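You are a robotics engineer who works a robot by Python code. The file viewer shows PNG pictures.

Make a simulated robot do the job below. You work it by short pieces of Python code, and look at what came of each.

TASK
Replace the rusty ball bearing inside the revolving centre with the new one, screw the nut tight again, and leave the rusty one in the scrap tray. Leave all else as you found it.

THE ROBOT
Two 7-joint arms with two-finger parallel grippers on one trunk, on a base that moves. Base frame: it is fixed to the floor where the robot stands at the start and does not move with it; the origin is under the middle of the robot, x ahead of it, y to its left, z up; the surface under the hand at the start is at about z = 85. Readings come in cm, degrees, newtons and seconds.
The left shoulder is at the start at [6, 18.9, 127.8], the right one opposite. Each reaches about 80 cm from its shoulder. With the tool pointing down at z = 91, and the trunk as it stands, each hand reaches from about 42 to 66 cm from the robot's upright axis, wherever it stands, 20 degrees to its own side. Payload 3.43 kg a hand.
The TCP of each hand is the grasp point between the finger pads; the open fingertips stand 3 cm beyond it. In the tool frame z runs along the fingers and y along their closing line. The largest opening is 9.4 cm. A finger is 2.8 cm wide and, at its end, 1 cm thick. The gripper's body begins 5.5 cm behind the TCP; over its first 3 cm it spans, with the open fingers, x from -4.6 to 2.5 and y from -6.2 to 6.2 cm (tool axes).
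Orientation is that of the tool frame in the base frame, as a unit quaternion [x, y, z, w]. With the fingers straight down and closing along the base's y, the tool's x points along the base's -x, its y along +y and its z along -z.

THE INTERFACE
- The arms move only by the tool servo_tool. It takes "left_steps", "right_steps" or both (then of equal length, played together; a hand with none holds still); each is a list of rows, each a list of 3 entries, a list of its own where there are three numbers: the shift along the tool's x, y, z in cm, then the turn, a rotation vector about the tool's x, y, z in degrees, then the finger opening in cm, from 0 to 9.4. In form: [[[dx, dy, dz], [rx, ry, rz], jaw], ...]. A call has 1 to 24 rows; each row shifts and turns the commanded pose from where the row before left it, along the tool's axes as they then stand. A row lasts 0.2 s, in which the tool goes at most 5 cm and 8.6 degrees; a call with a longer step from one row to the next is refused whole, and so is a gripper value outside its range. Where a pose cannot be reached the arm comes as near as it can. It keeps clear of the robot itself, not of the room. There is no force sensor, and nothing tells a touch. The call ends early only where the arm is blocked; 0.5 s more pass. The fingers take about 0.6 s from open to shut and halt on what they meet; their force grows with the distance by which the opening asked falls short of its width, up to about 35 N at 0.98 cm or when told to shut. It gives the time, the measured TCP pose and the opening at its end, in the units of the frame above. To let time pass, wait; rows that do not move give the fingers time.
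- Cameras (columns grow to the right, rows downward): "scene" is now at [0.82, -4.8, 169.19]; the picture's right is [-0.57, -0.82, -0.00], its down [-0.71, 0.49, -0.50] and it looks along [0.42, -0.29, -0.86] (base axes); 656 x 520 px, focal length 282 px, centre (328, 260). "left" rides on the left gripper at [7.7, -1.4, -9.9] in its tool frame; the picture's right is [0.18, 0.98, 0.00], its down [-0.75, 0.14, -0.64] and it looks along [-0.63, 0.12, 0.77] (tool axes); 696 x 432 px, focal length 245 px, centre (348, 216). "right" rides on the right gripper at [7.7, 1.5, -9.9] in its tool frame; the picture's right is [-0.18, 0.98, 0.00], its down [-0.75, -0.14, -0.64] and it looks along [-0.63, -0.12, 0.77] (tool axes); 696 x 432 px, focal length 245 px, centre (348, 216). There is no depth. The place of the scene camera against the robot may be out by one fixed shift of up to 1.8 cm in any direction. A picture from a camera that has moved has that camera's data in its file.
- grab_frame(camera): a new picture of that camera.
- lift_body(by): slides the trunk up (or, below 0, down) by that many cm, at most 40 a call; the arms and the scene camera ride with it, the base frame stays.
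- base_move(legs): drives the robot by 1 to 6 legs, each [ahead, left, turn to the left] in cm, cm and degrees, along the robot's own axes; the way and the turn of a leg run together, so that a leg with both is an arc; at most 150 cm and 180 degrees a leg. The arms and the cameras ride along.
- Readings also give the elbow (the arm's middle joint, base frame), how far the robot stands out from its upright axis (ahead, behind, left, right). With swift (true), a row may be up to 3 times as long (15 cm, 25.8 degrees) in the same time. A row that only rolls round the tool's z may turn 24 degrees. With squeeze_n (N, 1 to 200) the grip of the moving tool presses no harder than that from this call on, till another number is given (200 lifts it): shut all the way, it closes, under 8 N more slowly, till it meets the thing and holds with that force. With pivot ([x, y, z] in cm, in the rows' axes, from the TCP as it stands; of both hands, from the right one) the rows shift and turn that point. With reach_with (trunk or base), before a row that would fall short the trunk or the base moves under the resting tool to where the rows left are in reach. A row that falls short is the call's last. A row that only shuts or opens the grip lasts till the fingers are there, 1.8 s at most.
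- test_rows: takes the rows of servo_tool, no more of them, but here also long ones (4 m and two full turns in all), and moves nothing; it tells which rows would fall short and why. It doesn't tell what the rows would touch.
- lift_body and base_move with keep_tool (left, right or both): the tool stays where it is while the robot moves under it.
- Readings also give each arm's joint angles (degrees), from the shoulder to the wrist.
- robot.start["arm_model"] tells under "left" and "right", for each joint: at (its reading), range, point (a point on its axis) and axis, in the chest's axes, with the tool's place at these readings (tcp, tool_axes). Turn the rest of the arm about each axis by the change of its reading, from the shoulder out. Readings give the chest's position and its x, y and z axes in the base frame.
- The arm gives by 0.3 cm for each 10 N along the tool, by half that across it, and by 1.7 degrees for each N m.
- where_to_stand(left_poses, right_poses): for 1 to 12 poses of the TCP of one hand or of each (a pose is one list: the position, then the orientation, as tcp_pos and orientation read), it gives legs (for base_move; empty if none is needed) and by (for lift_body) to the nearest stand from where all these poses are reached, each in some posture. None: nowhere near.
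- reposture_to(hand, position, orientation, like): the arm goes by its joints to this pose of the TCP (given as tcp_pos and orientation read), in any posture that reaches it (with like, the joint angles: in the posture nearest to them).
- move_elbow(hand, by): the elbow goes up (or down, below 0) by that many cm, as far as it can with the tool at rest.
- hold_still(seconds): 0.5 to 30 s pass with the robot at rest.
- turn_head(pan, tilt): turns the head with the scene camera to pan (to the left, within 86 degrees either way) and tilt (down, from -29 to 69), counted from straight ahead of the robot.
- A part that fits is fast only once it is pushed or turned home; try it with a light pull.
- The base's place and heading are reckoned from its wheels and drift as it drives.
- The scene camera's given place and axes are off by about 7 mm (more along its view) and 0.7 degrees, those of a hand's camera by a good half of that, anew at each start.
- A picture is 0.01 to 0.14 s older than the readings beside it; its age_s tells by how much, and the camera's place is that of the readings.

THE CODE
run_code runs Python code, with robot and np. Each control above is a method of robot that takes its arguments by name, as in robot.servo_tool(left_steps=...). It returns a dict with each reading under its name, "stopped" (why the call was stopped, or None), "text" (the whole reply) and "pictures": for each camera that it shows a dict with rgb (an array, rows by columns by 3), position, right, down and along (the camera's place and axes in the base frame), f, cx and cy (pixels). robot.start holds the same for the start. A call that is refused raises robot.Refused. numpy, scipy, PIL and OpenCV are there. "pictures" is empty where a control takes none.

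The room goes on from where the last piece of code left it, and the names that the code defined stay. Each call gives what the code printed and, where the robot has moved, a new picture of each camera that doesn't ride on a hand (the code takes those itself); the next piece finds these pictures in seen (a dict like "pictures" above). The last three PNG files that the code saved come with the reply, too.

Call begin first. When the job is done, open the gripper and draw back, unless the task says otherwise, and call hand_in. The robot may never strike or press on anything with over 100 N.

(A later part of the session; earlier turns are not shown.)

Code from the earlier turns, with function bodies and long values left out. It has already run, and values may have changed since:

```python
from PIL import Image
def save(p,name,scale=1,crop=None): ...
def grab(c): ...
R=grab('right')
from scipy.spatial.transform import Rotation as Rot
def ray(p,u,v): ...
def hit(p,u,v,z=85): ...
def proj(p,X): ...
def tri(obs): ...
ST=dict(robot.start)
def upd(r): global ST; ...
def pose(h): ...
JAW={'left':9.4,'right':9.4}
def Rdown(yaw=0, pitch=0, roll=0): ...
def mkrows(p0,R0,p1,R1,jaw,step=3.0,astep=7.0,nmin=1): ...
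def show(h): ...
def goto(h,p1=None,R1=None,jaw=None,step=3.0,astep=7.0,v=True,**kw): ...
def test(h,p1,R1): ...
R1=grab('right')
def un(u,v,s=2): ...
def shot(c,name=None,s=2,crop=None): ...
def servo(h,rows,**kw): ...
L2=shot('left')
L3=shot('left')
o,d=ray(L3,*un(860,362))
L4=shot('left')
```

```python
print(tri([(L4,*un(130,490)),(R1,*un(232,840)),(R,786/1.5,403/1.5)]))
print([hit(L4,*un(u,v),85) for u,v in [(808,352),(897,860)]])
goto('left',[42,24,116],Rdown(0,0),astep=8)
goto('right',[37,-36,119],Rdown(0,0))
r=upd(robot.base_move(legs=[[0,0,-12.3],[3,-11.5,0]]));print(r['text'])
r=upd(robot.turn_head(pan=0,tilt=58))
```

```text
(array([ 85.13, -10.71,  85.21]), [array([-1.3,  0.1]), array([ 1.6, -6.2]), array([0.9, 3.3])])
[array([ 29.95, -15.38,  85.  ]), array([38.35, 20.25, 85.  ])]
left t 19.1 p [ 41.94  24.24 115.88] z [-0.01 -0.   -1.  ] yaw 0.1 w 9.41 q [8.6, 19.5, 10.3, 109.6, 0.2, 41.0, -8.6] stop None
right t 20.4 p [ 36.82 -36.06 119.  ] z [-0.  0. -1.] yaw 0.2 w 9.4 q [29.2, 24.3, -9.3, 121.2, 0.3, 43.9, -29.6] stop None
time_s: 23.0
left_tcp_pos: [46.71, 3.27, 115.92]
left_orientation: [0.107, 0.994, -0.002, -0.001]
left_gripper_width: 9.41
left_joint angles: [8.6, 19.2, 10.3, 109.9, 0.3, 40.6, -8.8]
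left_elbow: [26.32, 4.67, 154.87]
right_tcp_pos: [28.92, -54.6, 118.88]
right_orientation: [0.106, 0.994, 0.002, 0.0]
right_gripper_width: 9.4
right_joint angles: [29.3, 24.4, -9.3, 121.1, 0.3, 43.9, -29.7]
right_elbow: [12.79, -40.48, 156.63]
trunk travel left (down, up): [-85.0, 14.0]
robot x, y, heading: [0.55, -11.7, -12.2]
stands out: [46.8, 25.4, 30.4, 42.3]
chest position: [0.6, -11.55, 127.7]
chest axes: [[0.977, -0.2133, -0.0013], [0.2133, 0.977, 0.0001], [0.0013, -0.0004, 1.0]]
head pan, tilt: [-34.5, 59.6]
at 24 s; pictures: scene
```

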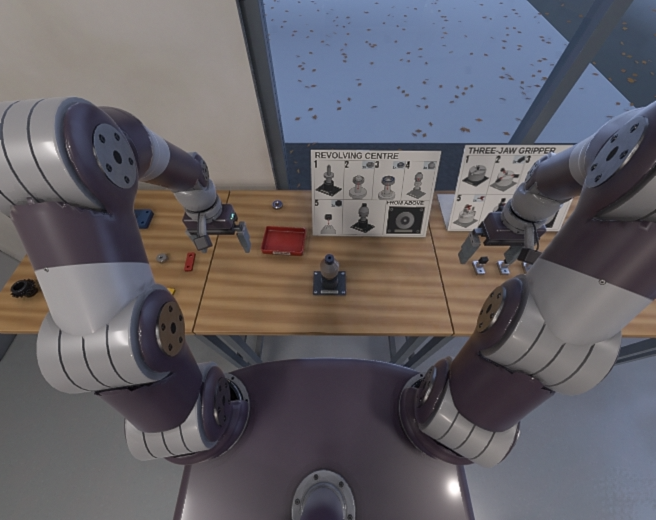

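```python
TH=-12.3
nv=np.array([np.cos(np.radians(TH)),np.sin(np.radians(TH)),0]);lv=np.array([-nv[1],nv[0],0]);zv=np.array([0,0,1.])
def W(n,l,z): return n*nv+l*lv+z*zv
def T(p): return np.array([np.dot(p,nv),np.dot(p,lv),p[2]])
S2=seen['scene']
print([T(hit(S2,u,v,0)) for u,v in [(262,345),(260,362),(389,345),(391,362)]], T(np.array([0.55,-11.7,0])))
print('back edge',T(hit(S2,250,190)),'bearing',T(hit(S2,277,205,86)))
r=upd(robot.base_move(legs=[[25,0,0]]));print(r['text'])
```

```text
[array([51.34, 28.13,  0.  ]), array([41.6 , 28.09,  0.  ]), array([ 51.27, -47.54,   0.  ]), array([ 41.53, -47.58,   0.  ])] [  3.03 -11.31   0.  ]
back edge [92.46 21.28 85.  ] bearing [83.12  8.97 86.  ]
time_s: 26.8
left_tcp_pos: [71.06, -2.09, 115.78]
left_orientation: [0.107, 0.994, -0.002, -0.002]
left_gripper_width: 9.41
left_joint angles: [8.6, 19.4, 10.3, 109.7, 0.3, 40.7, -8.8]
left_elbow: [50.46, -0.37, 154.88]
right_tcp_pos: [53.12, -59.86, 118.88]
right_orientation: [0.105, 0.994, 0.002, -0.001]
right_gripper_width: 9.4
right_joint angles: [29.2, 24.5, -9.3, 121.0, 0.2, 43.9, -29.6]
right_elbow: [37.23, -45.4, 156.38]
trunk travel left (down, up): [-85.0, 14.0]
robot x, y, heading: [24.86, -16.78, -12.1]
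stands out: [47.1, 26.3, 30.4, 42.3]
chest position: [24.92, -16.87, 127.69]
chest axes: [[0.9771, -0.2127, -0.0028], [0.2127, 0.9771, 0.0004], [0.0027, -0.0009, 1.0]]
head pan, tilt: [0.0, 58.0]
at 27 s; pictures: scene
```

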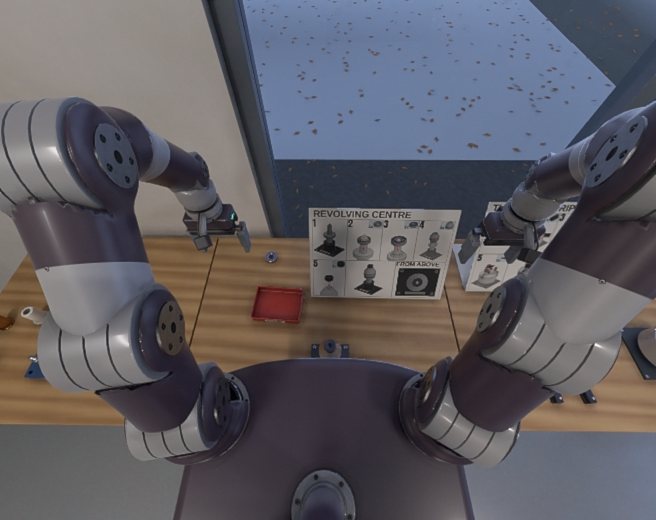

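```python
def showT(h):
    p,R=pose(h);print(h,'T',T(p),'yaw_t %.2f'%(np.degrees(np.arctan2(-R.as_matrix()[0,1],R.as_matrix()[1,1]))-TH),'zax',np.round(np.degrees(T(R.as_matrix()[:,2])[:2]),2),'w',ST[h+'_gripper_width'],'q',ST[h+'_joint angles'],'t',ST['time_s'])
def go(h,n,l,z,yaw=0,pitch=0,roll=0,jaw=None,**kw):
    r=goto(h,W(n,l,z),Rdown(TH+yaw,pitch,roll),jaw,v=False,**kw);showT(h);return r
go('left',82,12,102)
A1=shot('left','a.png')
go('left',84,8,94)
A2=shot('left','b.png')
```

```text
left T [ 81.9   12.03 102.36] yaw_t 0.13 zax [-0.1  -0.13] w 9.41 q [5.1, 53.1, 9.1, 78.2, 0.3, 39.6, -5.3] t 29.2
left T [84.09  8.01 93.84] yaw_t 0.13 zax [0.19 0.37] w 9.41 q [0.1, 68.3, 8.7, 65.6, -0.5, 37.1, 0.3] t 31.2
at 31 s; pictures: scene, a.png, b.png
```

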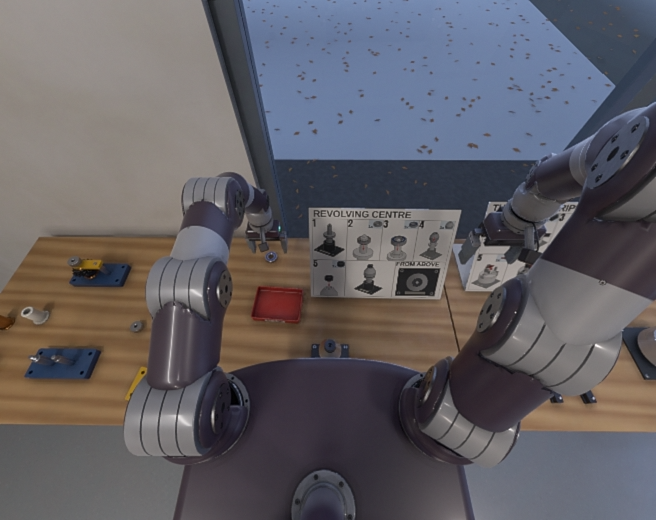

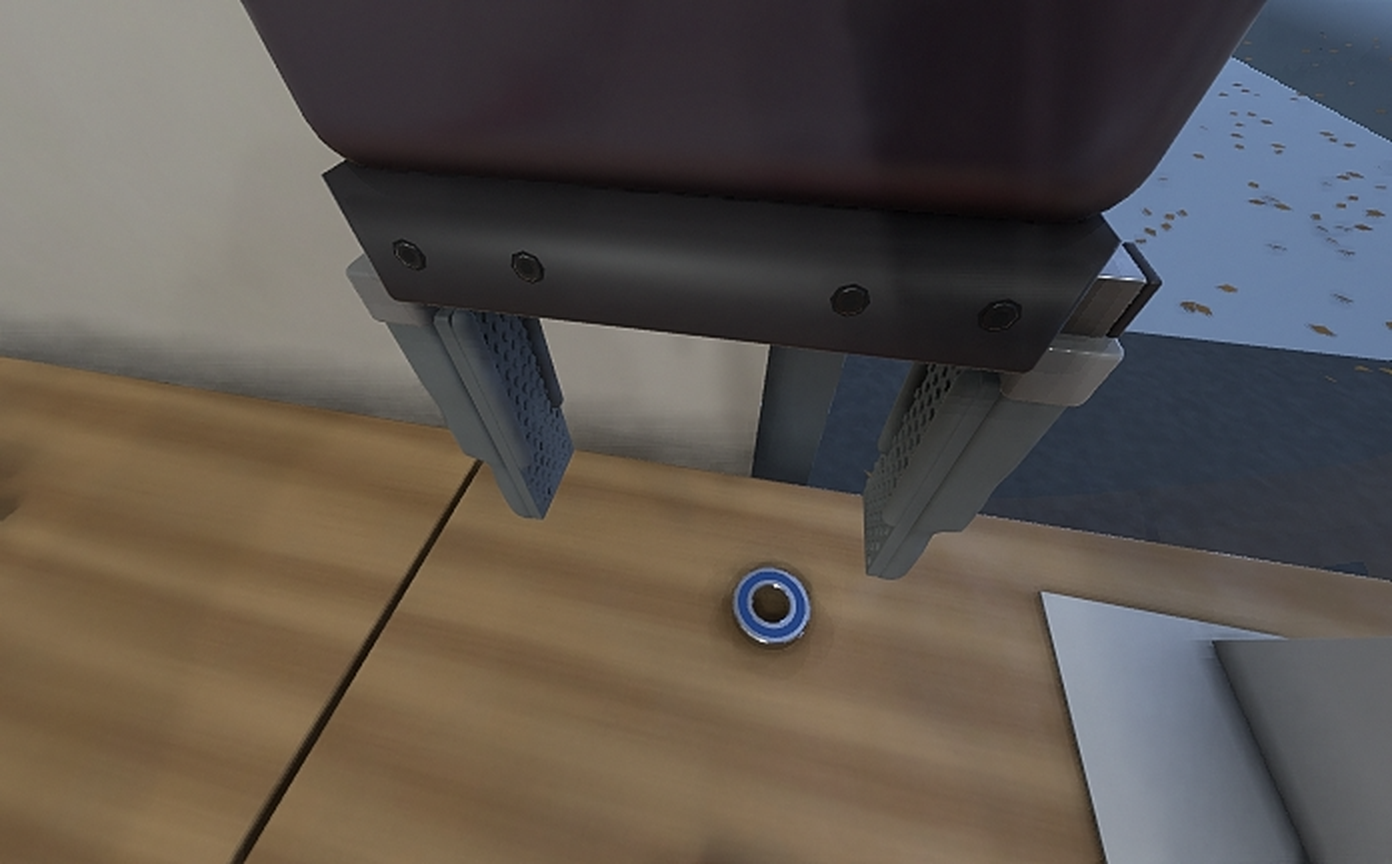

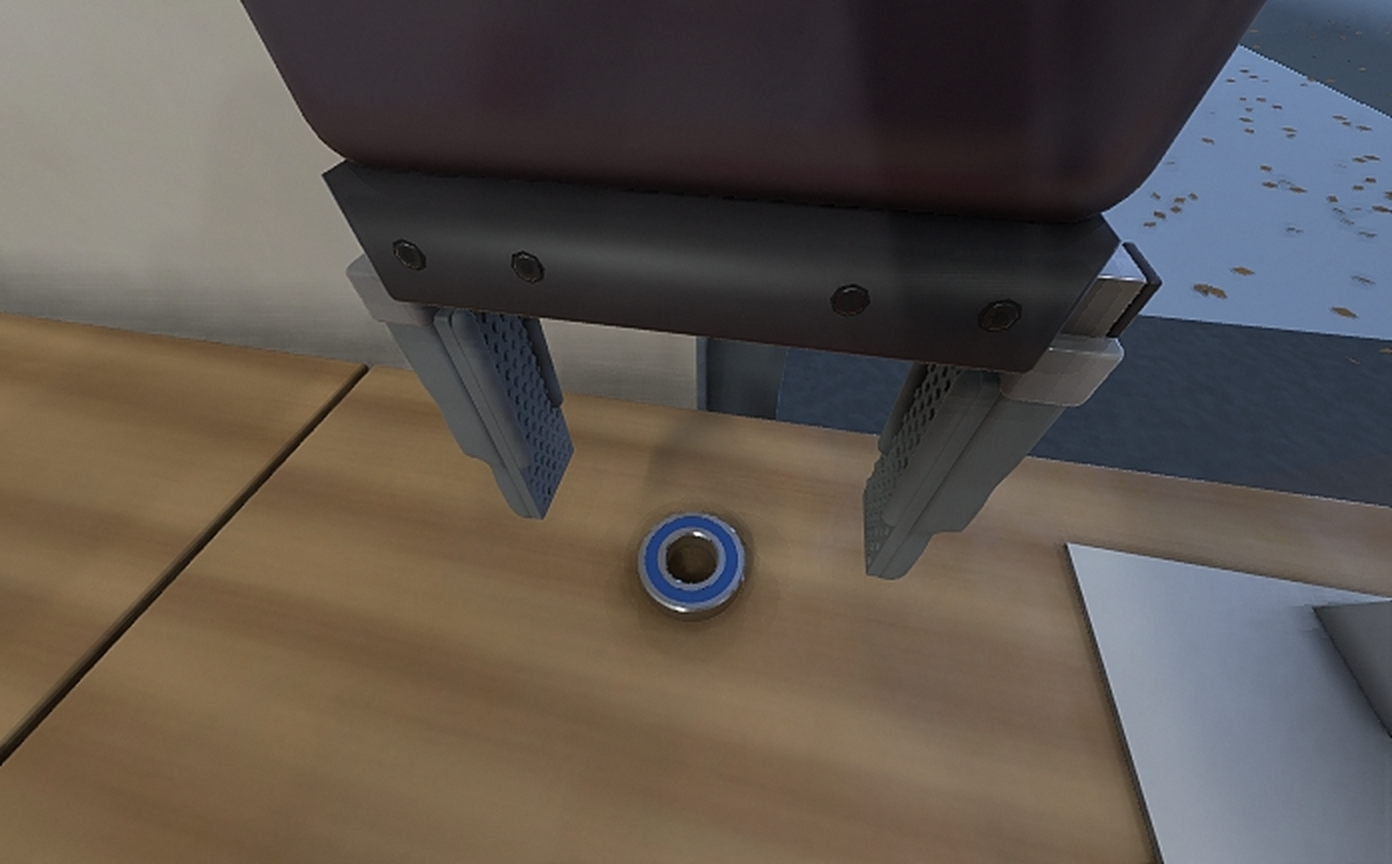

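```python
import cv2
from scipy.optimize import least_squares
from scipy import ndimage as ndi
def grab(c):
    r=upd(robot.grab_frame(camera=c)); p=dict(r['pictures'][c])
    if c!='scene':
        p['tp'],p['tR']=pose(c)
    return p
def blue_ring(p,uv0,rad=45):
    a=p['rgb'].astype(float);b=(a[...,2]-a[...,0])/(a.sum(2)+10)*3
    yy,xx=np.mgrid[:a.shape[0],:a.shape[1]]
    m=(b>0.7)&((xx-uv0[0])**2+(yy-uv0[1])**2<rad**2)
    lab,n=ndi.label(m);k=np.argmax(np.bincount(lab.ravel())[1:])+1;m=lab==k
    return m
for p,uv in((A1,un(771,603)),(A2,un(692,558))):
    m=blue_ring(p,uv);f=ndi.binary_fill_holes(m);ys,xs=np.nonzero(f);p['c']=(xs.mean()+.5,ys.mean()+.5);print(p['c'],uv,m.sum(),f.sum())
X,res=tri([(A1,*A1['c']),(A2,*A2['c'])]);print(T(X),res)
for z in (85.8,86.2,86.6):print(T(hit(A1,*A1['c'],z)),T(hit(A2,*A2['c'],z)))
print('dia',np.linalg.norm(hit(A2,*un(638,556),86.2)-hit(A2,*un(747,568),86.2)),np.linalg.norm(hit(A2,*un(668,555),86.2)-hit(A2,*un(716,561),86.2)))
print(grab('left').keys())
im=Image.fromarray(A2['rgb']).rotate(180).crop((250,210,460,330));im.resize((1470,840),Image.BICUBIC).save('a.png')
p0,R0=pose('left')
for nm,X in [('tcp',[0,0,0]),('tipL+',[1,4.7,3]),('tipL-',[-1,4.7,3]),('tipR+',[1,-4.7,3]),('tipR-',[-1,-4.7,3])]:
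    uv=proj(A2,p0+R0.apply(X));print(nm,(np.array([696,432])-uv)*2)
```

```text
(np.float64(310.20588235294116), np.float64(129.62235294117647)) (310.5, 130.5) 370 850
(np.float64(350.1583011583012), np.float64(152.04890604890605)) (350.0, 153.0) 687 1554
[84.33  8.26 86.68] [array([-0.1,  0.1]), array([ 0.1, -0.2])]
[84.66  8.18 85.8 ] [84.76  8.34 85.8 ]
[84.5   8.22 86.2 ] [84.57  8.3  86.2 ]
[84.34  8.25 86.6 ] [84.38  8.26 86.6 ]
dia 4.222360023498721 1.874117882482413
dict_keys(['position', 'right', 'down', 'along', 'f', 'cx', 'cy', 'age_s', 'rgb', 'tp', 'tR'])
tcp [695.87 447.01]
tipL+ [538.24 510.8 ]
tipL- [561.72 459.11]
tipR+ [852.91 564.48]
tipR- [851.75 504.49]
at 31 s; pictures: a.png
```

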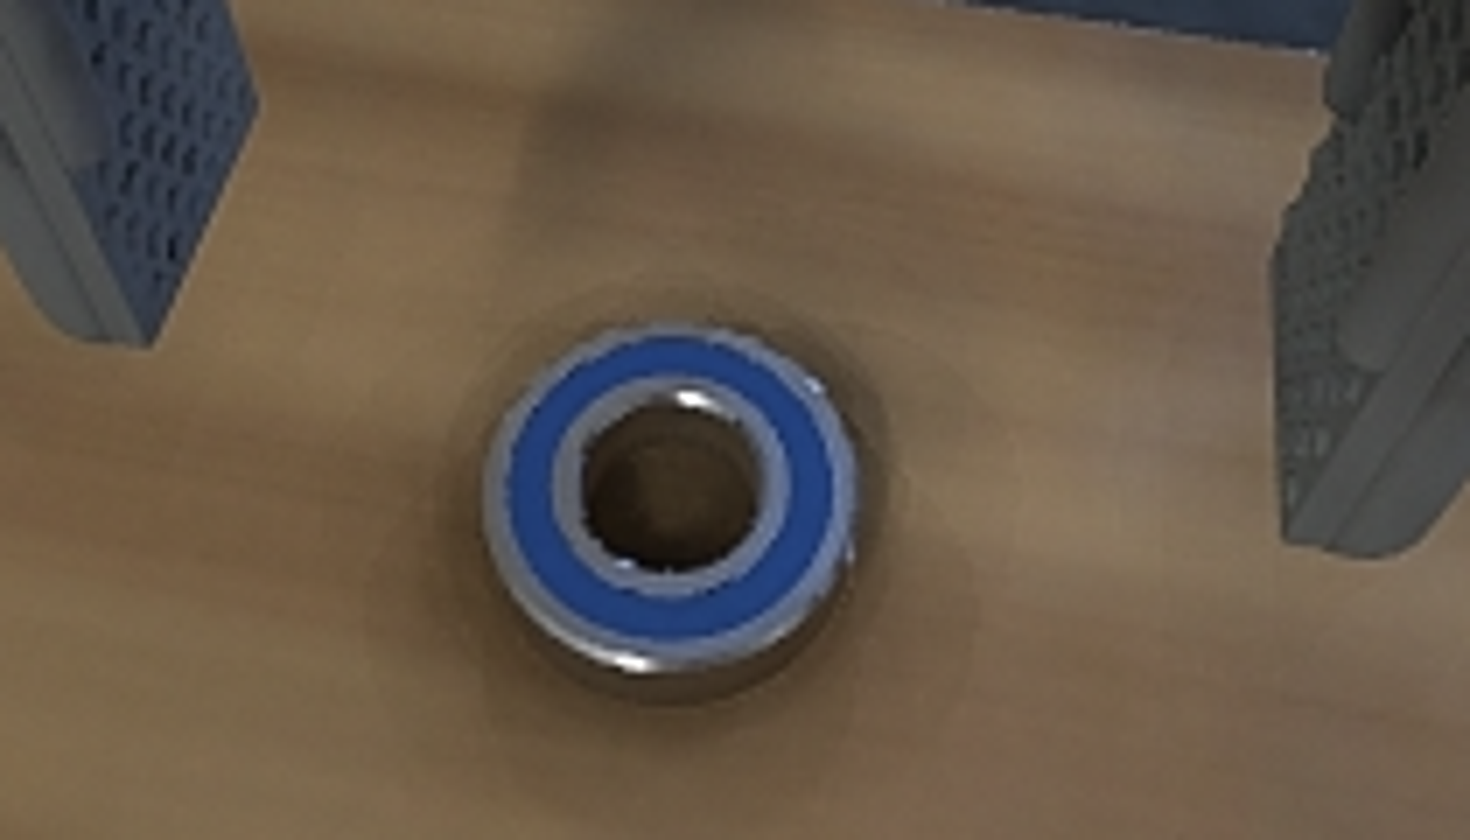

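```python
def zoom(p,name,crop=(230,170,490,330),s=5.5):
    im=Image.fromarray(p['rgb']).rotate(180).crop(crop);im.resize((int(im.width*s),int(im.height*s)),Image.BICUBIC).save(name)
go('left',84.4,8.5,91.5,jaw=6.0,step=1.5)
go('left',84.4,8.5,89.3,step=0.8)
A3=grab('left');zoom(A3,'a.png')
m=blue_ring(A3,proj(A3,W(84.4,8.3,86.6)));f=ndi.binary_fill_holes(m);ys,xs=np.nonzero(f);A3['c']=(xs.mean()+.5,ys.mean()+.5)
X,res=tri([(A1,*A1['c']),(A2,*A2['c']),(A3,*A3['c'])]);print(T(X),res)
```

```text
left T [84.24  8.32 91.63] yaw_t -0.33 zax [ 0.13 -0.1 ] w 6.0 q [0.9, 72.6, 8.3, 61.9, 0.3, 37.1, -1.5] t 32.1
left T [84.45  8.74 89.23] yaw_t 0.13 zax [ 0.01 -0.11] w 6.0 q [1.2, 77.1, 7.8, 58.0, 0.2, 37.0, -1.3] t 33.3
[84.38  8.29 86.5 ] [array([ 0.4, -0. ]), array([ 0.4, -0.6]), array([-1.2,  0.7])]
at 33 s; pictures: scene, a.png
```

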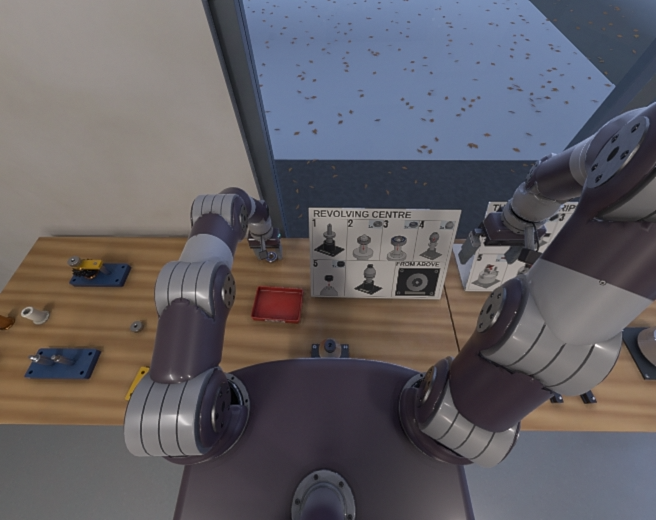

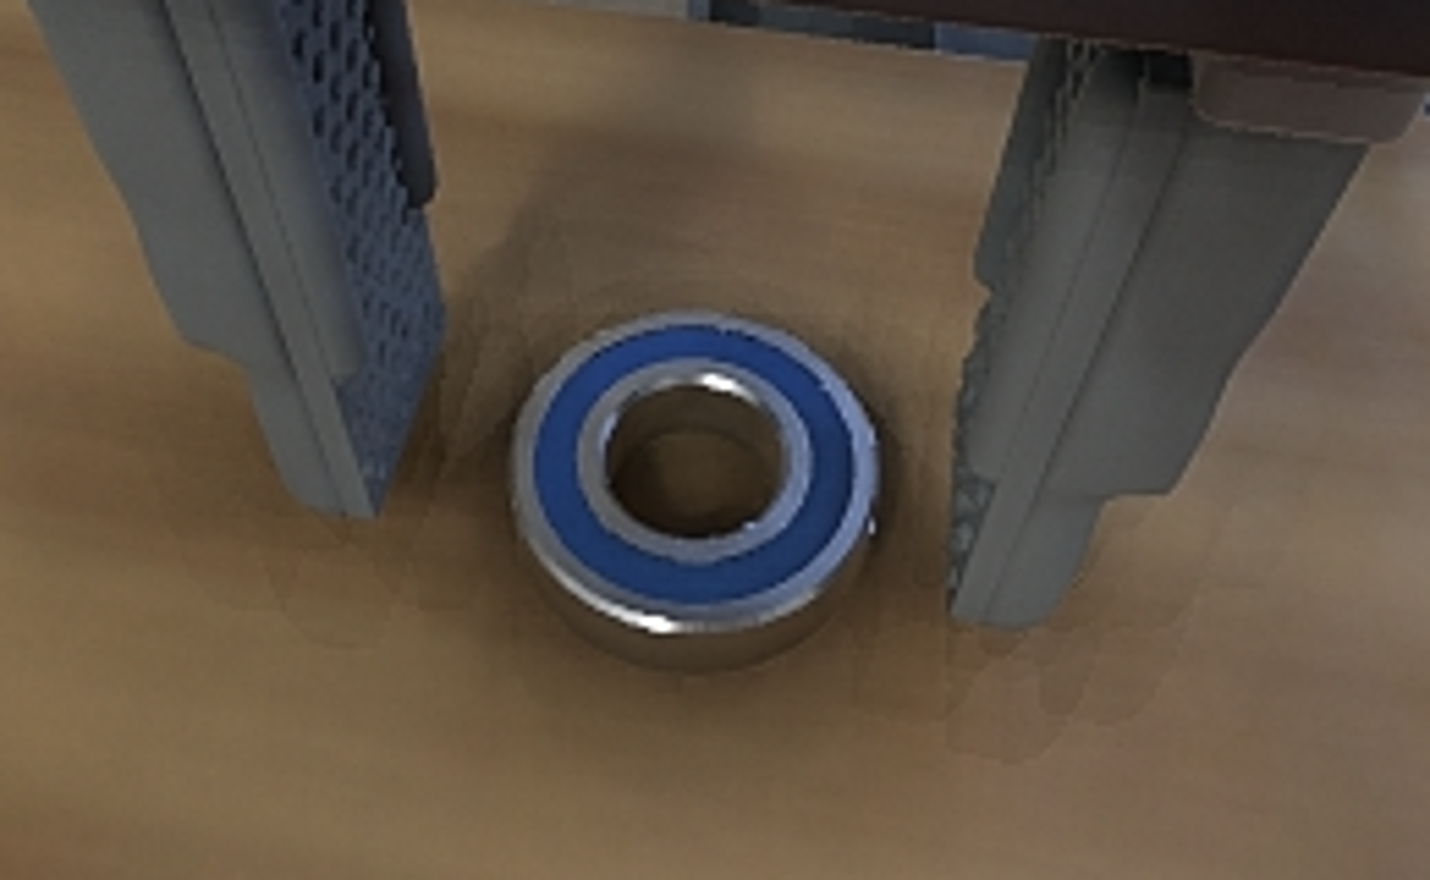

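```python
def rel(h,dn=0,dl=0,dz=0,dyaw=0,jaw=None,step=1.0,astep=8,v=True,**kw):
    # relative move in bench axes; yaw about the tool's z (tool down)
    p0,R0=pose(h)
    if jaw is not None:JAW[h]=jaw
    R1=R0*Rot.from_euler('z',-dyaw,degrees=True)
    r=servo(h,mkrows(p0,R0,p0+W(dn,dl,dz),R1,JAW[h],step,astep),**kw)
    if v:showT(h)
    return r
def grip(h,w,sq=None):
    JAW[h]=w
    kw={} if sq is None else dict(squeeze_n=sq)
    r=servo(h,[[[0,0,0],[0,0,0],w]],**kw);showT(h);return r
rel('left',0,-0.1,-0.7,step=0.4)
A4=grab('left')
grip('left',0,20)
A5=grab('left');zoom(A5,'a.png')
rel('left',0,0,4,step=1)
A6=grab('left');zoom(A6,'b.png')
```

```text
left T [84.58  8.64 88.55] yaw_t 0.13 zax [ 0.01 -0.11] w 6.0 q [1.1, 78.6, 7.5, 56.7, 0.2, 37.1, -1.2] t 33.9
left T [84.62  8.63 88.56] yaw_t 0.13 zax [-0.23 -0.02] w 4.12 q [1.0, 78.9, 7.3, 56.3, 0.1, 37.6, -1.0] t 35.3
left T [84.5   8.54 92.37] yaw_t 0.13 zax [-0.23 -0.02] w 4.12 q [0.9, 71.7, 8.2, 61.7, 0.0, 38.5, -0.8] t 36.5
at 37 s; pictures: scene, a.png, b.png
```

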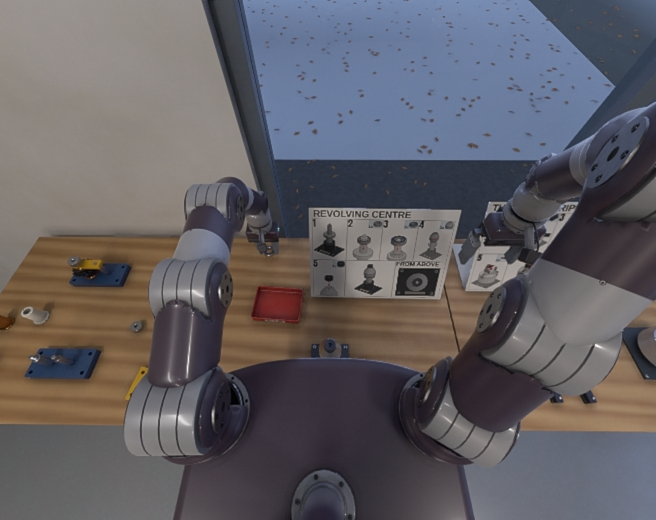

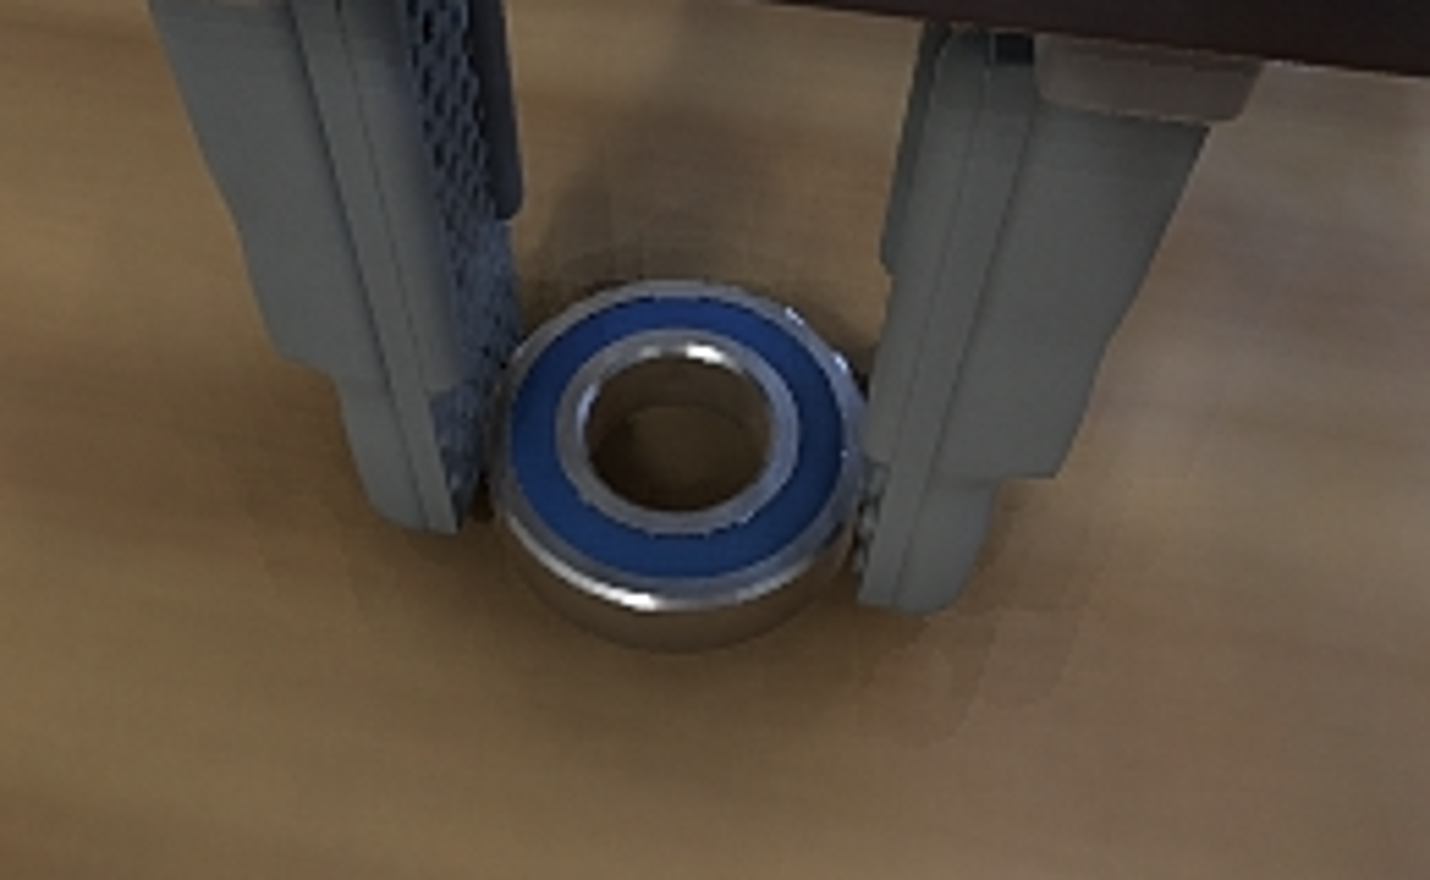

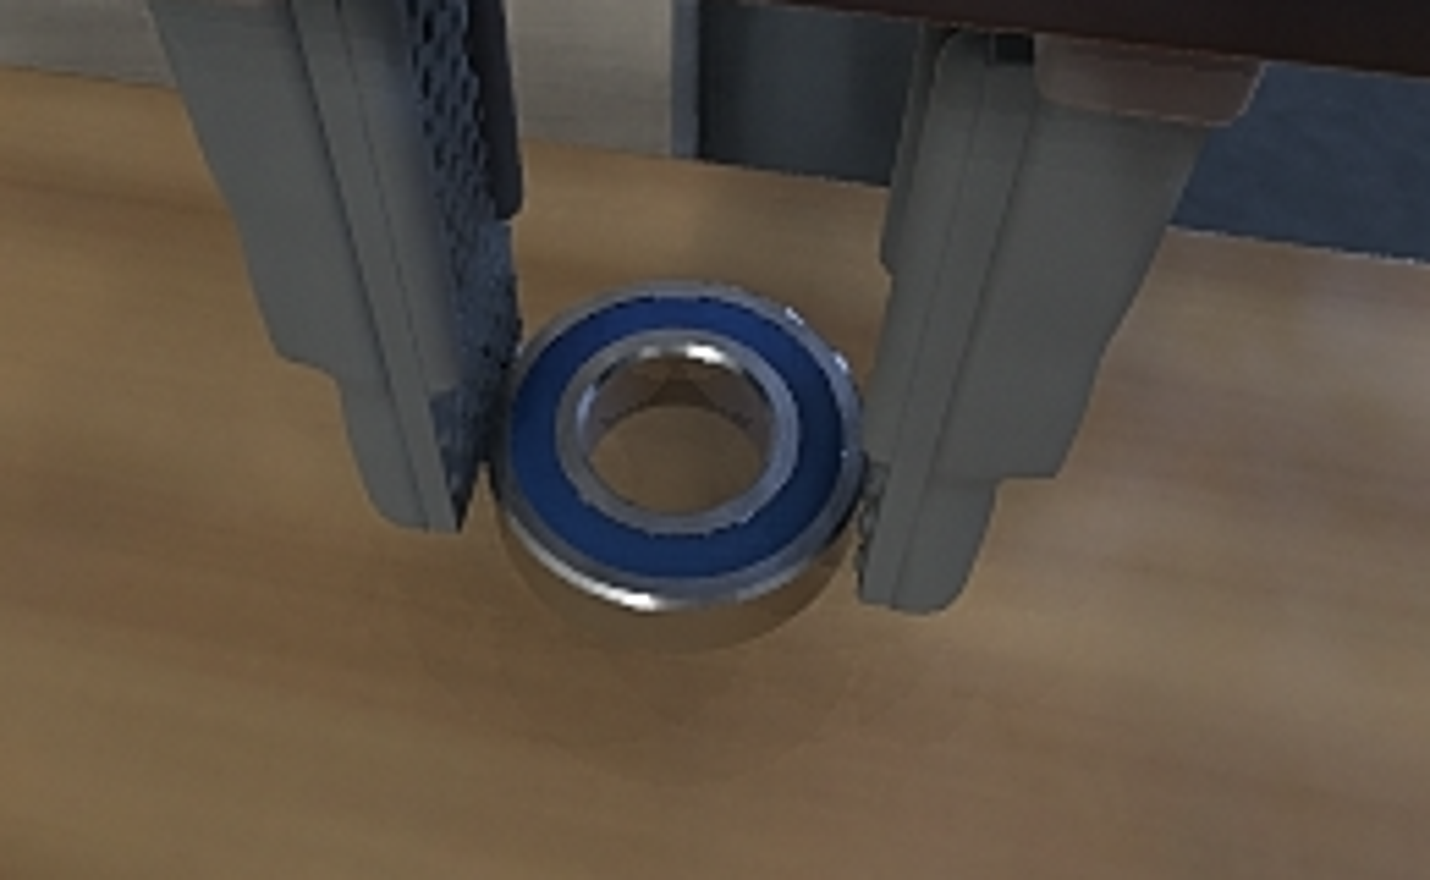

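```python
go('left',82,10,104)
go('left',74,12,108)
r=upd(robot.base_move(legs=[[-23,0,0]]));print(r['robot x, y, heading'],r['stopped'])
showT('left');showT('right')
B=shot('left')
```

```text
left T [ 82.01  10.01 104.15] yaw_t 0.13 zax [0.23 0.02] w 4.12 q [2.6, 50.3, 10.2, 78.0, 0.0, 41.2, -2.6] t 37.8
left T [ 73.9   12.1  108.09] yaw_t 0.01 zax [-0.13  0.1 ] w 4.12 q [6.1, 32.2, 16.0, 98.0, 0.0, 33.8, -6.1] t 39.5
[2.07, -12.1, -12.1] None
left T [ 51.43  12.17 107.92] yaw_t 0.13 zax [-0.23 -0.02] w 4.12 q [6.1, 32.4, 15.9, 97.8, 0.0, 33.9, -6.1] t 41.9
right T [ 41.93 -47.13 118.92] yaw_t 0.13 zax [-0.02  0.23] w 9.4 q [29.2, 24.4, -9.3, 121.0, 0.2, 43.9, -29.6] t 41.9
at 42 s; pictures: scene, l.png
```

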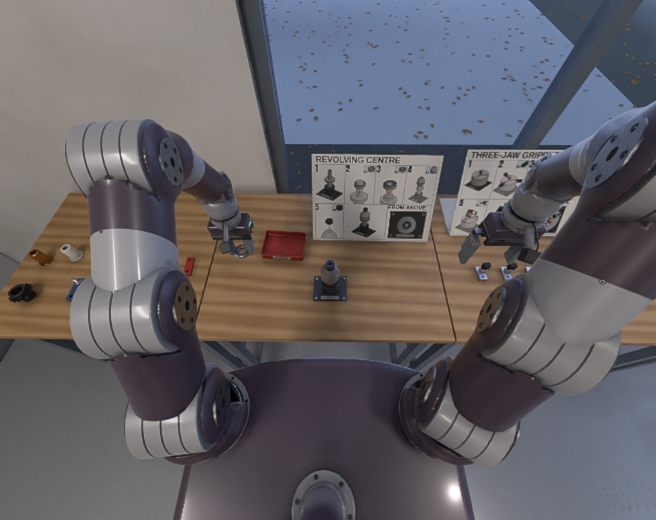

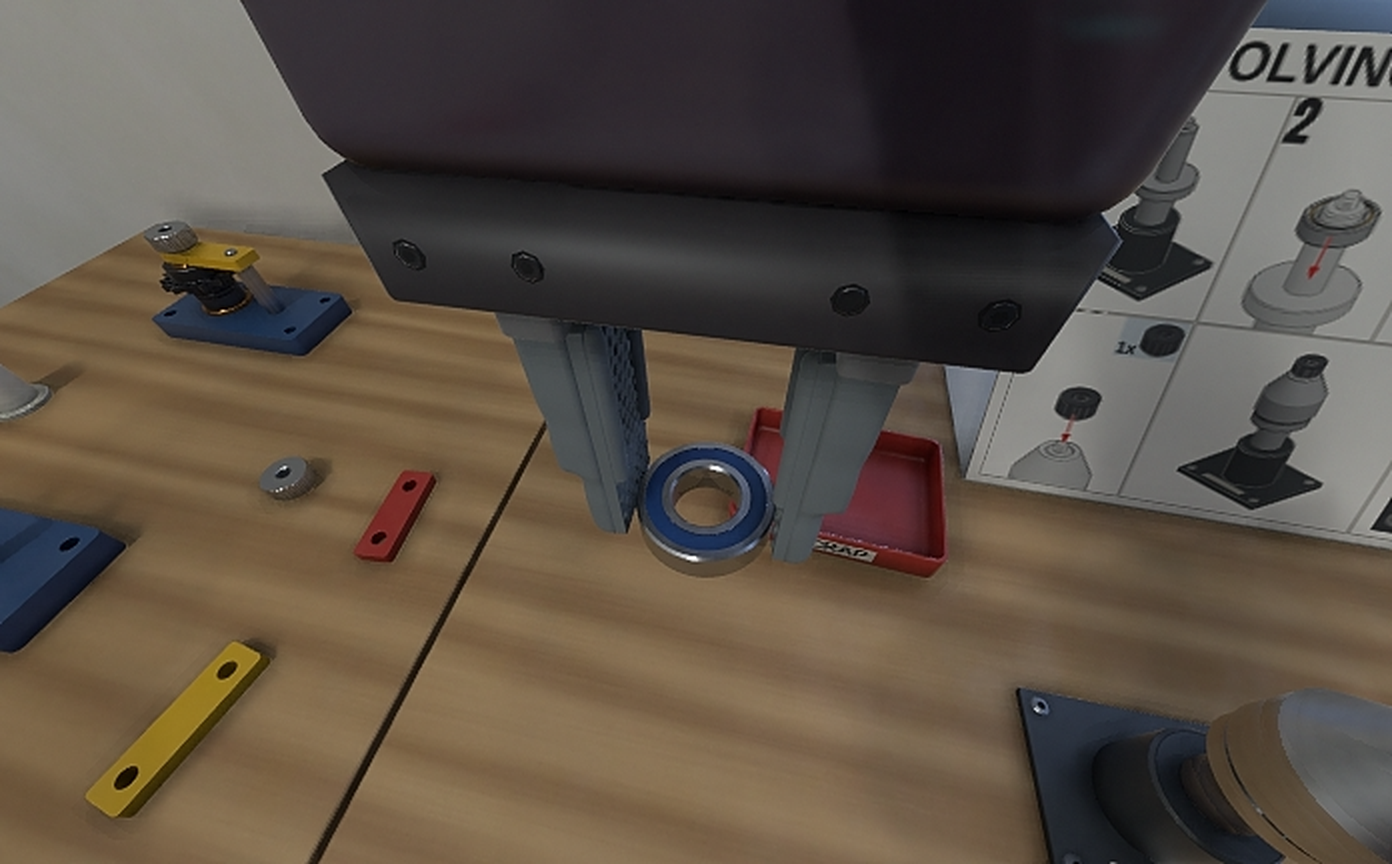

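```python
go('left',50,13,92)
go('left',50,13,88.9,step=0.8)
B1=grab('left');zoom(B1,'a.png')
rel('left',0,0,-0.4,step=0.2)
B2=grab('left');zoom(B2,'b.png')
```

```text
left T [50.15 12.96 92.06] yaw_t -0.10 zax [0.11 0.01] w 4.12 q [7.4, 52.2, 24.1, 88.6, 0.3, 14.9, -7.7] t 43.5
left T [49.83 12.94 89.03] yaw_t 0.13 zax [0. 0.] w 4.12 q [7.6, 57.4, 24.8, 84.9, 0.3, 12.8, -7.9] t 44.7
left T [49.95 12.94 88.6 ] yaw_t 0.01 zax [ 0.13 -0.1 ] w 4.12 q [7.6, 58.1, 24.7, 84.3, 0.3, 12.8, -8.0] t 45.6
at 46 s; pictures: scene, a.png, b.png
```

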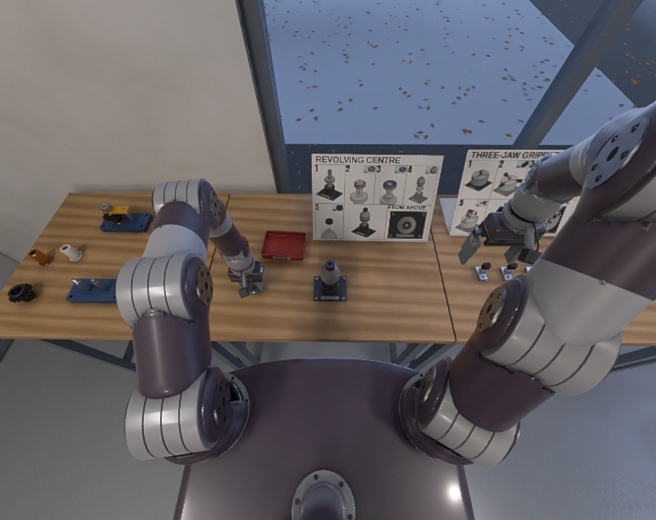

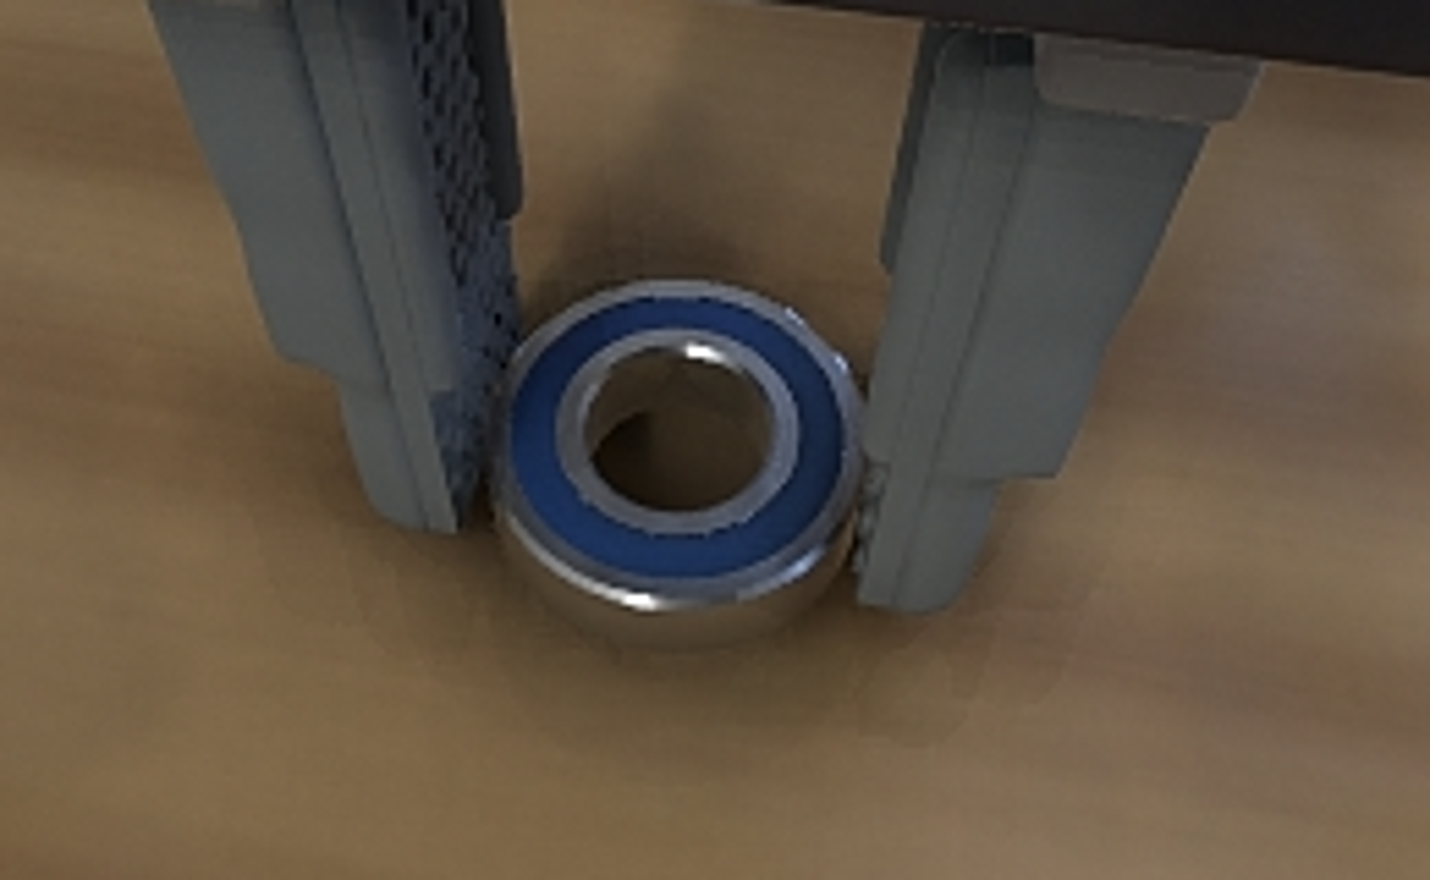

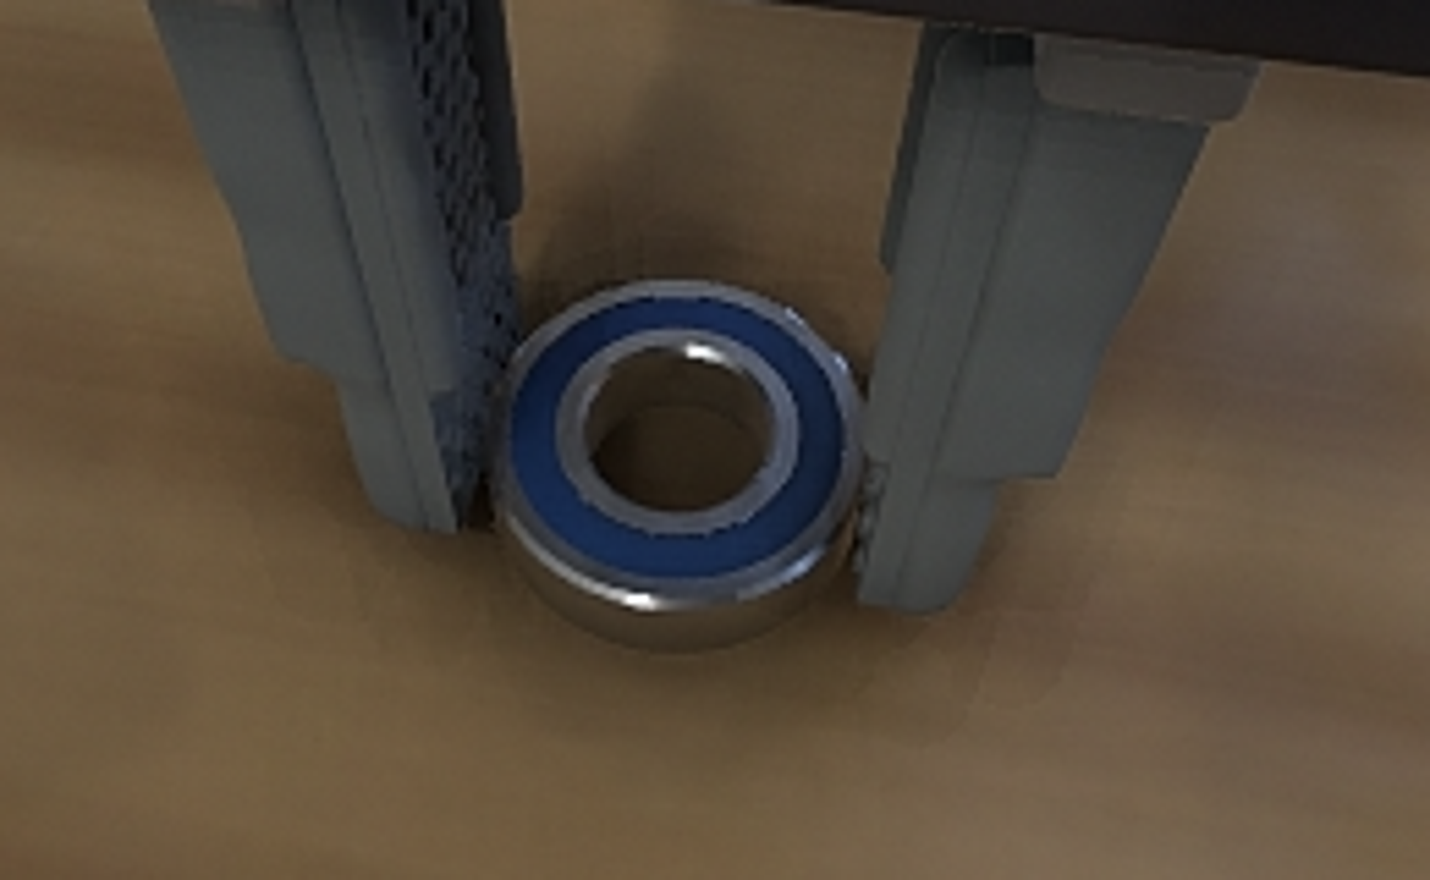

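```python
rel('left',0,0,-0.1)
grip('left',7.0)
rel('left',0,0,4.5)
CMD={h:pose(h) for h in('left','right')}
LOG={'left':[],'right':[]}
def cgo(h,n,l,z,yaw=0,pitch=0,roll=0,jaw=None,step=3.0,astep=8,v=True,**kw):
    # move from the tracked commanded pose; yaw is followed continuously
    p0,R0=CMD[h];p1=W(n,l,z);R1=Rdown(TH+yaw,pitch,roll)
    if jaw is not None:JAW[h]=jaw
    r=servo(h,mkrows(p0,R0,p1,R1,JAW[h],step,astep),**kw)
    CMD[h]=(p1,R1)
    p,R=pose(h);e=T(p-p1);ea=np.degrees(T((R*R1.inv()).as_rotvec()))
    LOG[h].append((n,l,z,yaw,e,ea))
    if v:print(h,(n,l,z,yaw,pitch,roll),'err',e,'ang',ea,'w',ST[h+'_gripper_width'],'q7',ST[h+'_joint angles'][6],'t',ST['time_s'])
    return r
CAL=[]
for a in [(50,13,92,0,0,0),(50,13,92,45,0,0),(50,13,92,90,0,0),(50,13,92,135,0,0),(50,13,92,45,0,0),(50,13,92,0,0,0),(50,13,92,-45,0,0),(50,13,92,-90,0,0),(50,13,92,-135,0,0),(50,13,92,-45,0,0),(50,13,92,0,0,0),
          (48,13,93,0,25,0),(52,13,93,0,-22,0),(50,13,94,0,0,22),(50,13,94,0,0,-18),(50,13,100,0,0,0),(50,21,100,0,0,0),(54,7,100,0,0,0),(50,13,92,0,0,0)]:
    cgo('left',*a,jaw=9.4)
    p=grab('left');p['cmd']=CMD['left'];CAL.append(p)
```

```text
left T [49.83 12.98 88.51] yaw_t 0.01 zax [ 0.13 -0.1 ] w 4.12 q [7.6, 58.2, 24.7, 84.2, 0.3, 12.7, -7.9] t 46.3
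left T [49.81 12.95 88.54] yaw_t 0.01 zax [0. 0.] w 7.02 q [7.6, 58.1, 24.7, 84.3, 0.2, 12.8, -7.7] t 46.8
left T [49.93 12.84 92.91] yaw_t 0.01 zax [0. 0.] w 7.02 q [7.6, 50.6, 24.4, 89.4, 0.1, 15.5, -7.7] t 48.4
left (50, 13, 92, 0, 0, 0) err [-0.08  0.07 -0.05] ang [0.   0.   0.01] w 9.41 q7 -7.8 t 49.2
left (50, 13, 92, 45, 0, 0) err [-0.1   0.16 -0.08] ang [0.1  0.05 0.29] w 9.41 q7 38.0 t 50.9
left (50, 13, 92, 90, 0, 0) err [-0.04  0.14  0.09] ang [-0.18  0.14  0.21] w 9.41 q7 81.7 t 52.6
left (50, 13, 92, 135, 0, 0) err [-0.07  0.15  0.12] ang [0.   0.   0.07] w 9.41 q7 126.7 t 54.1
left (50, 13, 92, 45, 0, 0) err [-0.03  0.11  0.09] ang [-0.11  0.2   0.07] w 9.41 q7 37.0 t 56.9
left (50, 13, 92, 0, 0, 0) err [-0.1   0.08  0.09] ang [-0.01  0.11  0.01] w 9.41 q7 -7.9 t 58.4
left (50, 13, 92, -45, 0, 0) err [-0.14  0.08  0.09] ang [ 0.11 -0.03  0.07] w 9.41 q7 -52.8 t 59.9
left (50, 13, 92, -90, 0, 0) err [-0.12  0.09  0.1 ] ang [0.   0.   0.12] w 9.41 q7 -97.5 t 61.5
left (50, 13, 92, -135, 0, 0) err [-0.06  0.11  0.14] ang [-0.16  0.05 -0.18] w 9.41 q7 -143.5 t 63.1
left (50, 13, 92, -45, 0, 0) err [-0.1   0.03  0.12] ang [-0.05  0.25  0.07] w 9.41 q7 -52.8 t 65.8
left (50, 13, 92, 0, 0, 0) err [-0.11  0.25  0.1 ] ang [0.11 0.01 0.24] w 9.41 q7 -6.9 t 67.4
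!! None ['left hand out of reach, approached as far as the arm can: row 4 (row 4: joint 3 at its end (1 is at the shoulder); short by 0.4 cm and 5.0 degrees)']
left (48, 13, 93, 0, 25, 0) err [ 0.36  0.16 -0.09] ang [ 0.26  4.87 -0.24] w 9.41 q7 -58.3 t 68.8
left (52, 13, 93, 0, -22, 0) err [-0.06  0.12 -0.3 ] ang [-0.16  0.85 -0.09] w 9.41 q7 -4.2 t 71.0
left (50, 13, 94, 0, 0, 22) err [-0.05  0.04 -0.36] ang [-0.03  0.58 -0.33] w 9.41 q7 59.5 t 72.3
left (50, 13, 94, 0, 0, -18) err [-0.15  0.23 -0.31] ang [ 0.07  0.94 -0.17] w 9.41 q7 -53.7 t 73.9
left (50, 13, 100, 0, 0, 0) err [ 0.04  0.16 -0.13] ang [-0.07  0.68 -0.44] w 9.41 q7 -8.1 t 75.0
left (50, 21, 100, 0, 0, 0) err [-0.02  0.16 -0.25] ang [-0.09  0.8  -0.33] w 9.41 q7 -18.7 t 76.7
left (54, 7, 100, 0, 0, 0) err [-0.05  0.04 -0.55] ang [-0.09  0.8  -0.33] w 9.41 q7 0.4 t 78.9
left (50, 13, 92, 0, 0, 0) err [-0.1   0.1  -0.39] ang [-0.09  0.8  -0.33] w 9.41 q7 -8.2 t 80.4
at 80 s; pictures: scene
```

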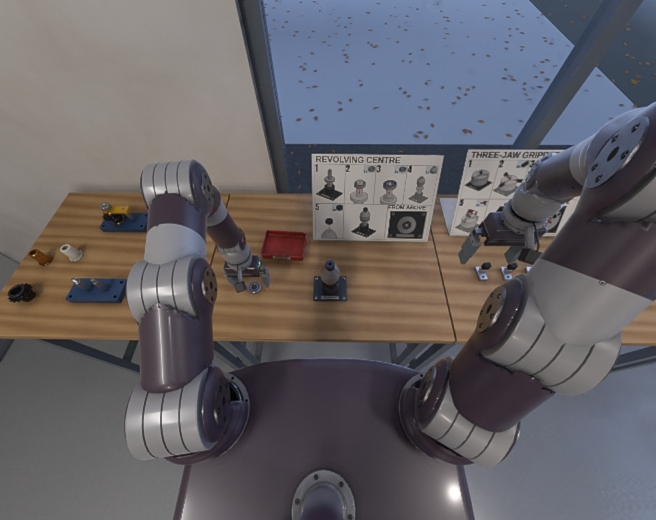

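```python
def ring_edges(p,uv0,rad=50):
    a=p['rgb'].astype(float)
    m=blue_ring(p,uv0,rad)
    f=ndi.binary_fill_holes(m)
    if f.sum()<m.sum()*1.3: return None
    ys,xs=np.nonzero(f);cx,cy=xs.mean(),ys.mean()
    rr=a[...,0]
    out=[];inn=[]
    for t in np.linspace(0,2*np.pi,48,endpoint=False):
        s=np.arange(0,50,0.1);X=cx+s*np.cos(t);Y=cy+s*np.sin(t)
        mm=ndi.map_coordinates(m.astype(float),[Y,X],order=1)>0.5
        if not mm.any():continue
        i0=np.argmax(mm);i1=len(mm)-1-np.argmax(mm[::-1])
        g=np.gradient(ndi.gaussian_filter1d(ndi.map_coordinates(rr,[Y,X],order=1),5))
        j0=max(i0-15,0)+np.argmin(g[max(i0-15,0):i0+15]);j1=i1-15+np.argmax(g[i1-15:i1+15])
        inn.append((X[j0]+.5,Y[j0]+.5));out.append((X[j1]+.5,Y[j1]+.5))
    return np.array(inn),np.array(out)
def nominal(p):
    Rc=np.stack([p['right'],p['down'],p['along']],1)
    return p['tR'].inv().apply(p['position']-p['tp']),(p['tR'].inv()*Rot.from_matrix(Rc))
NOM={}
ns=[nominal(p) for p in CAL]
print(np.mean([n[0] for n in ns],0),np.std([n[0] for n in ns],0))
NOM['left']=(np.mean([n[0] for n in ns],0),Rot.concatenate([n[1] for n in ns]).mean())
print(NOM['left'][1].as_matrix().T.round(4).tolist(),np.std([np.degrees((NOM['left'][1].inv()*n[1]).as_rotvec()) for n in ns],0))
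for p in CAL:
    p['e']=ring_edges(p,proj(p,W(49.7,12.7,86.5)))
    if p['e'] is None: print('none');continue
    c=p['e'][1].mean(0);print(c,T(hit(p,*c,86.5)))
```

```text
[  7.7   -1.41 -10.01] [0.08 0.1  0.05]
[[0.1837, 0.983, -0.0004], [-0.7537, 0.1406, -0.6419], [-0.631, 0.1182, 0.7667]] [0.08 0.07 0.08]
[342.2  155.01] [49.65 12.63 86.5 ]
[342.61 153.41] [50.04 12.61 86.5 ]
[344.49 153.26] [50.15 12.86 86.5 ]
none
[343.29 153.19] [49.94 12.77 86.5 ]
[341.87 154.28] [49.67 12.59 86.5 ]
[341.52 156.04] [49.63 12.88 86.5 ]
[342.04 157.23] [49.62 13.23 86.5 ]
none
[340.34 155.51] [49.5 12.9 86.5]
[341.28 154.25] [49.74 12.68 86.5 ]
[343.76 137.25] [49.4  12.61 86.5 ]
[340.42 157.66] [50.02 12.74 86.5 ]
[304.08 142.31] [49.64 12.66 86.5 ]
[370.91 153.09] [49.94 12.74 86.5 ]
[342.14 117.4 ] [49.77 12.48 86.5 ]
[256.26 103.34] [49.72 12.8  86.5 ]
[418.97  87.23] [49.87 12.38 86.5 ]
[340.82 159.89] [49.65 12.63 86.5 ]
at 80 s; pictures: none, as the robot has not moved
```

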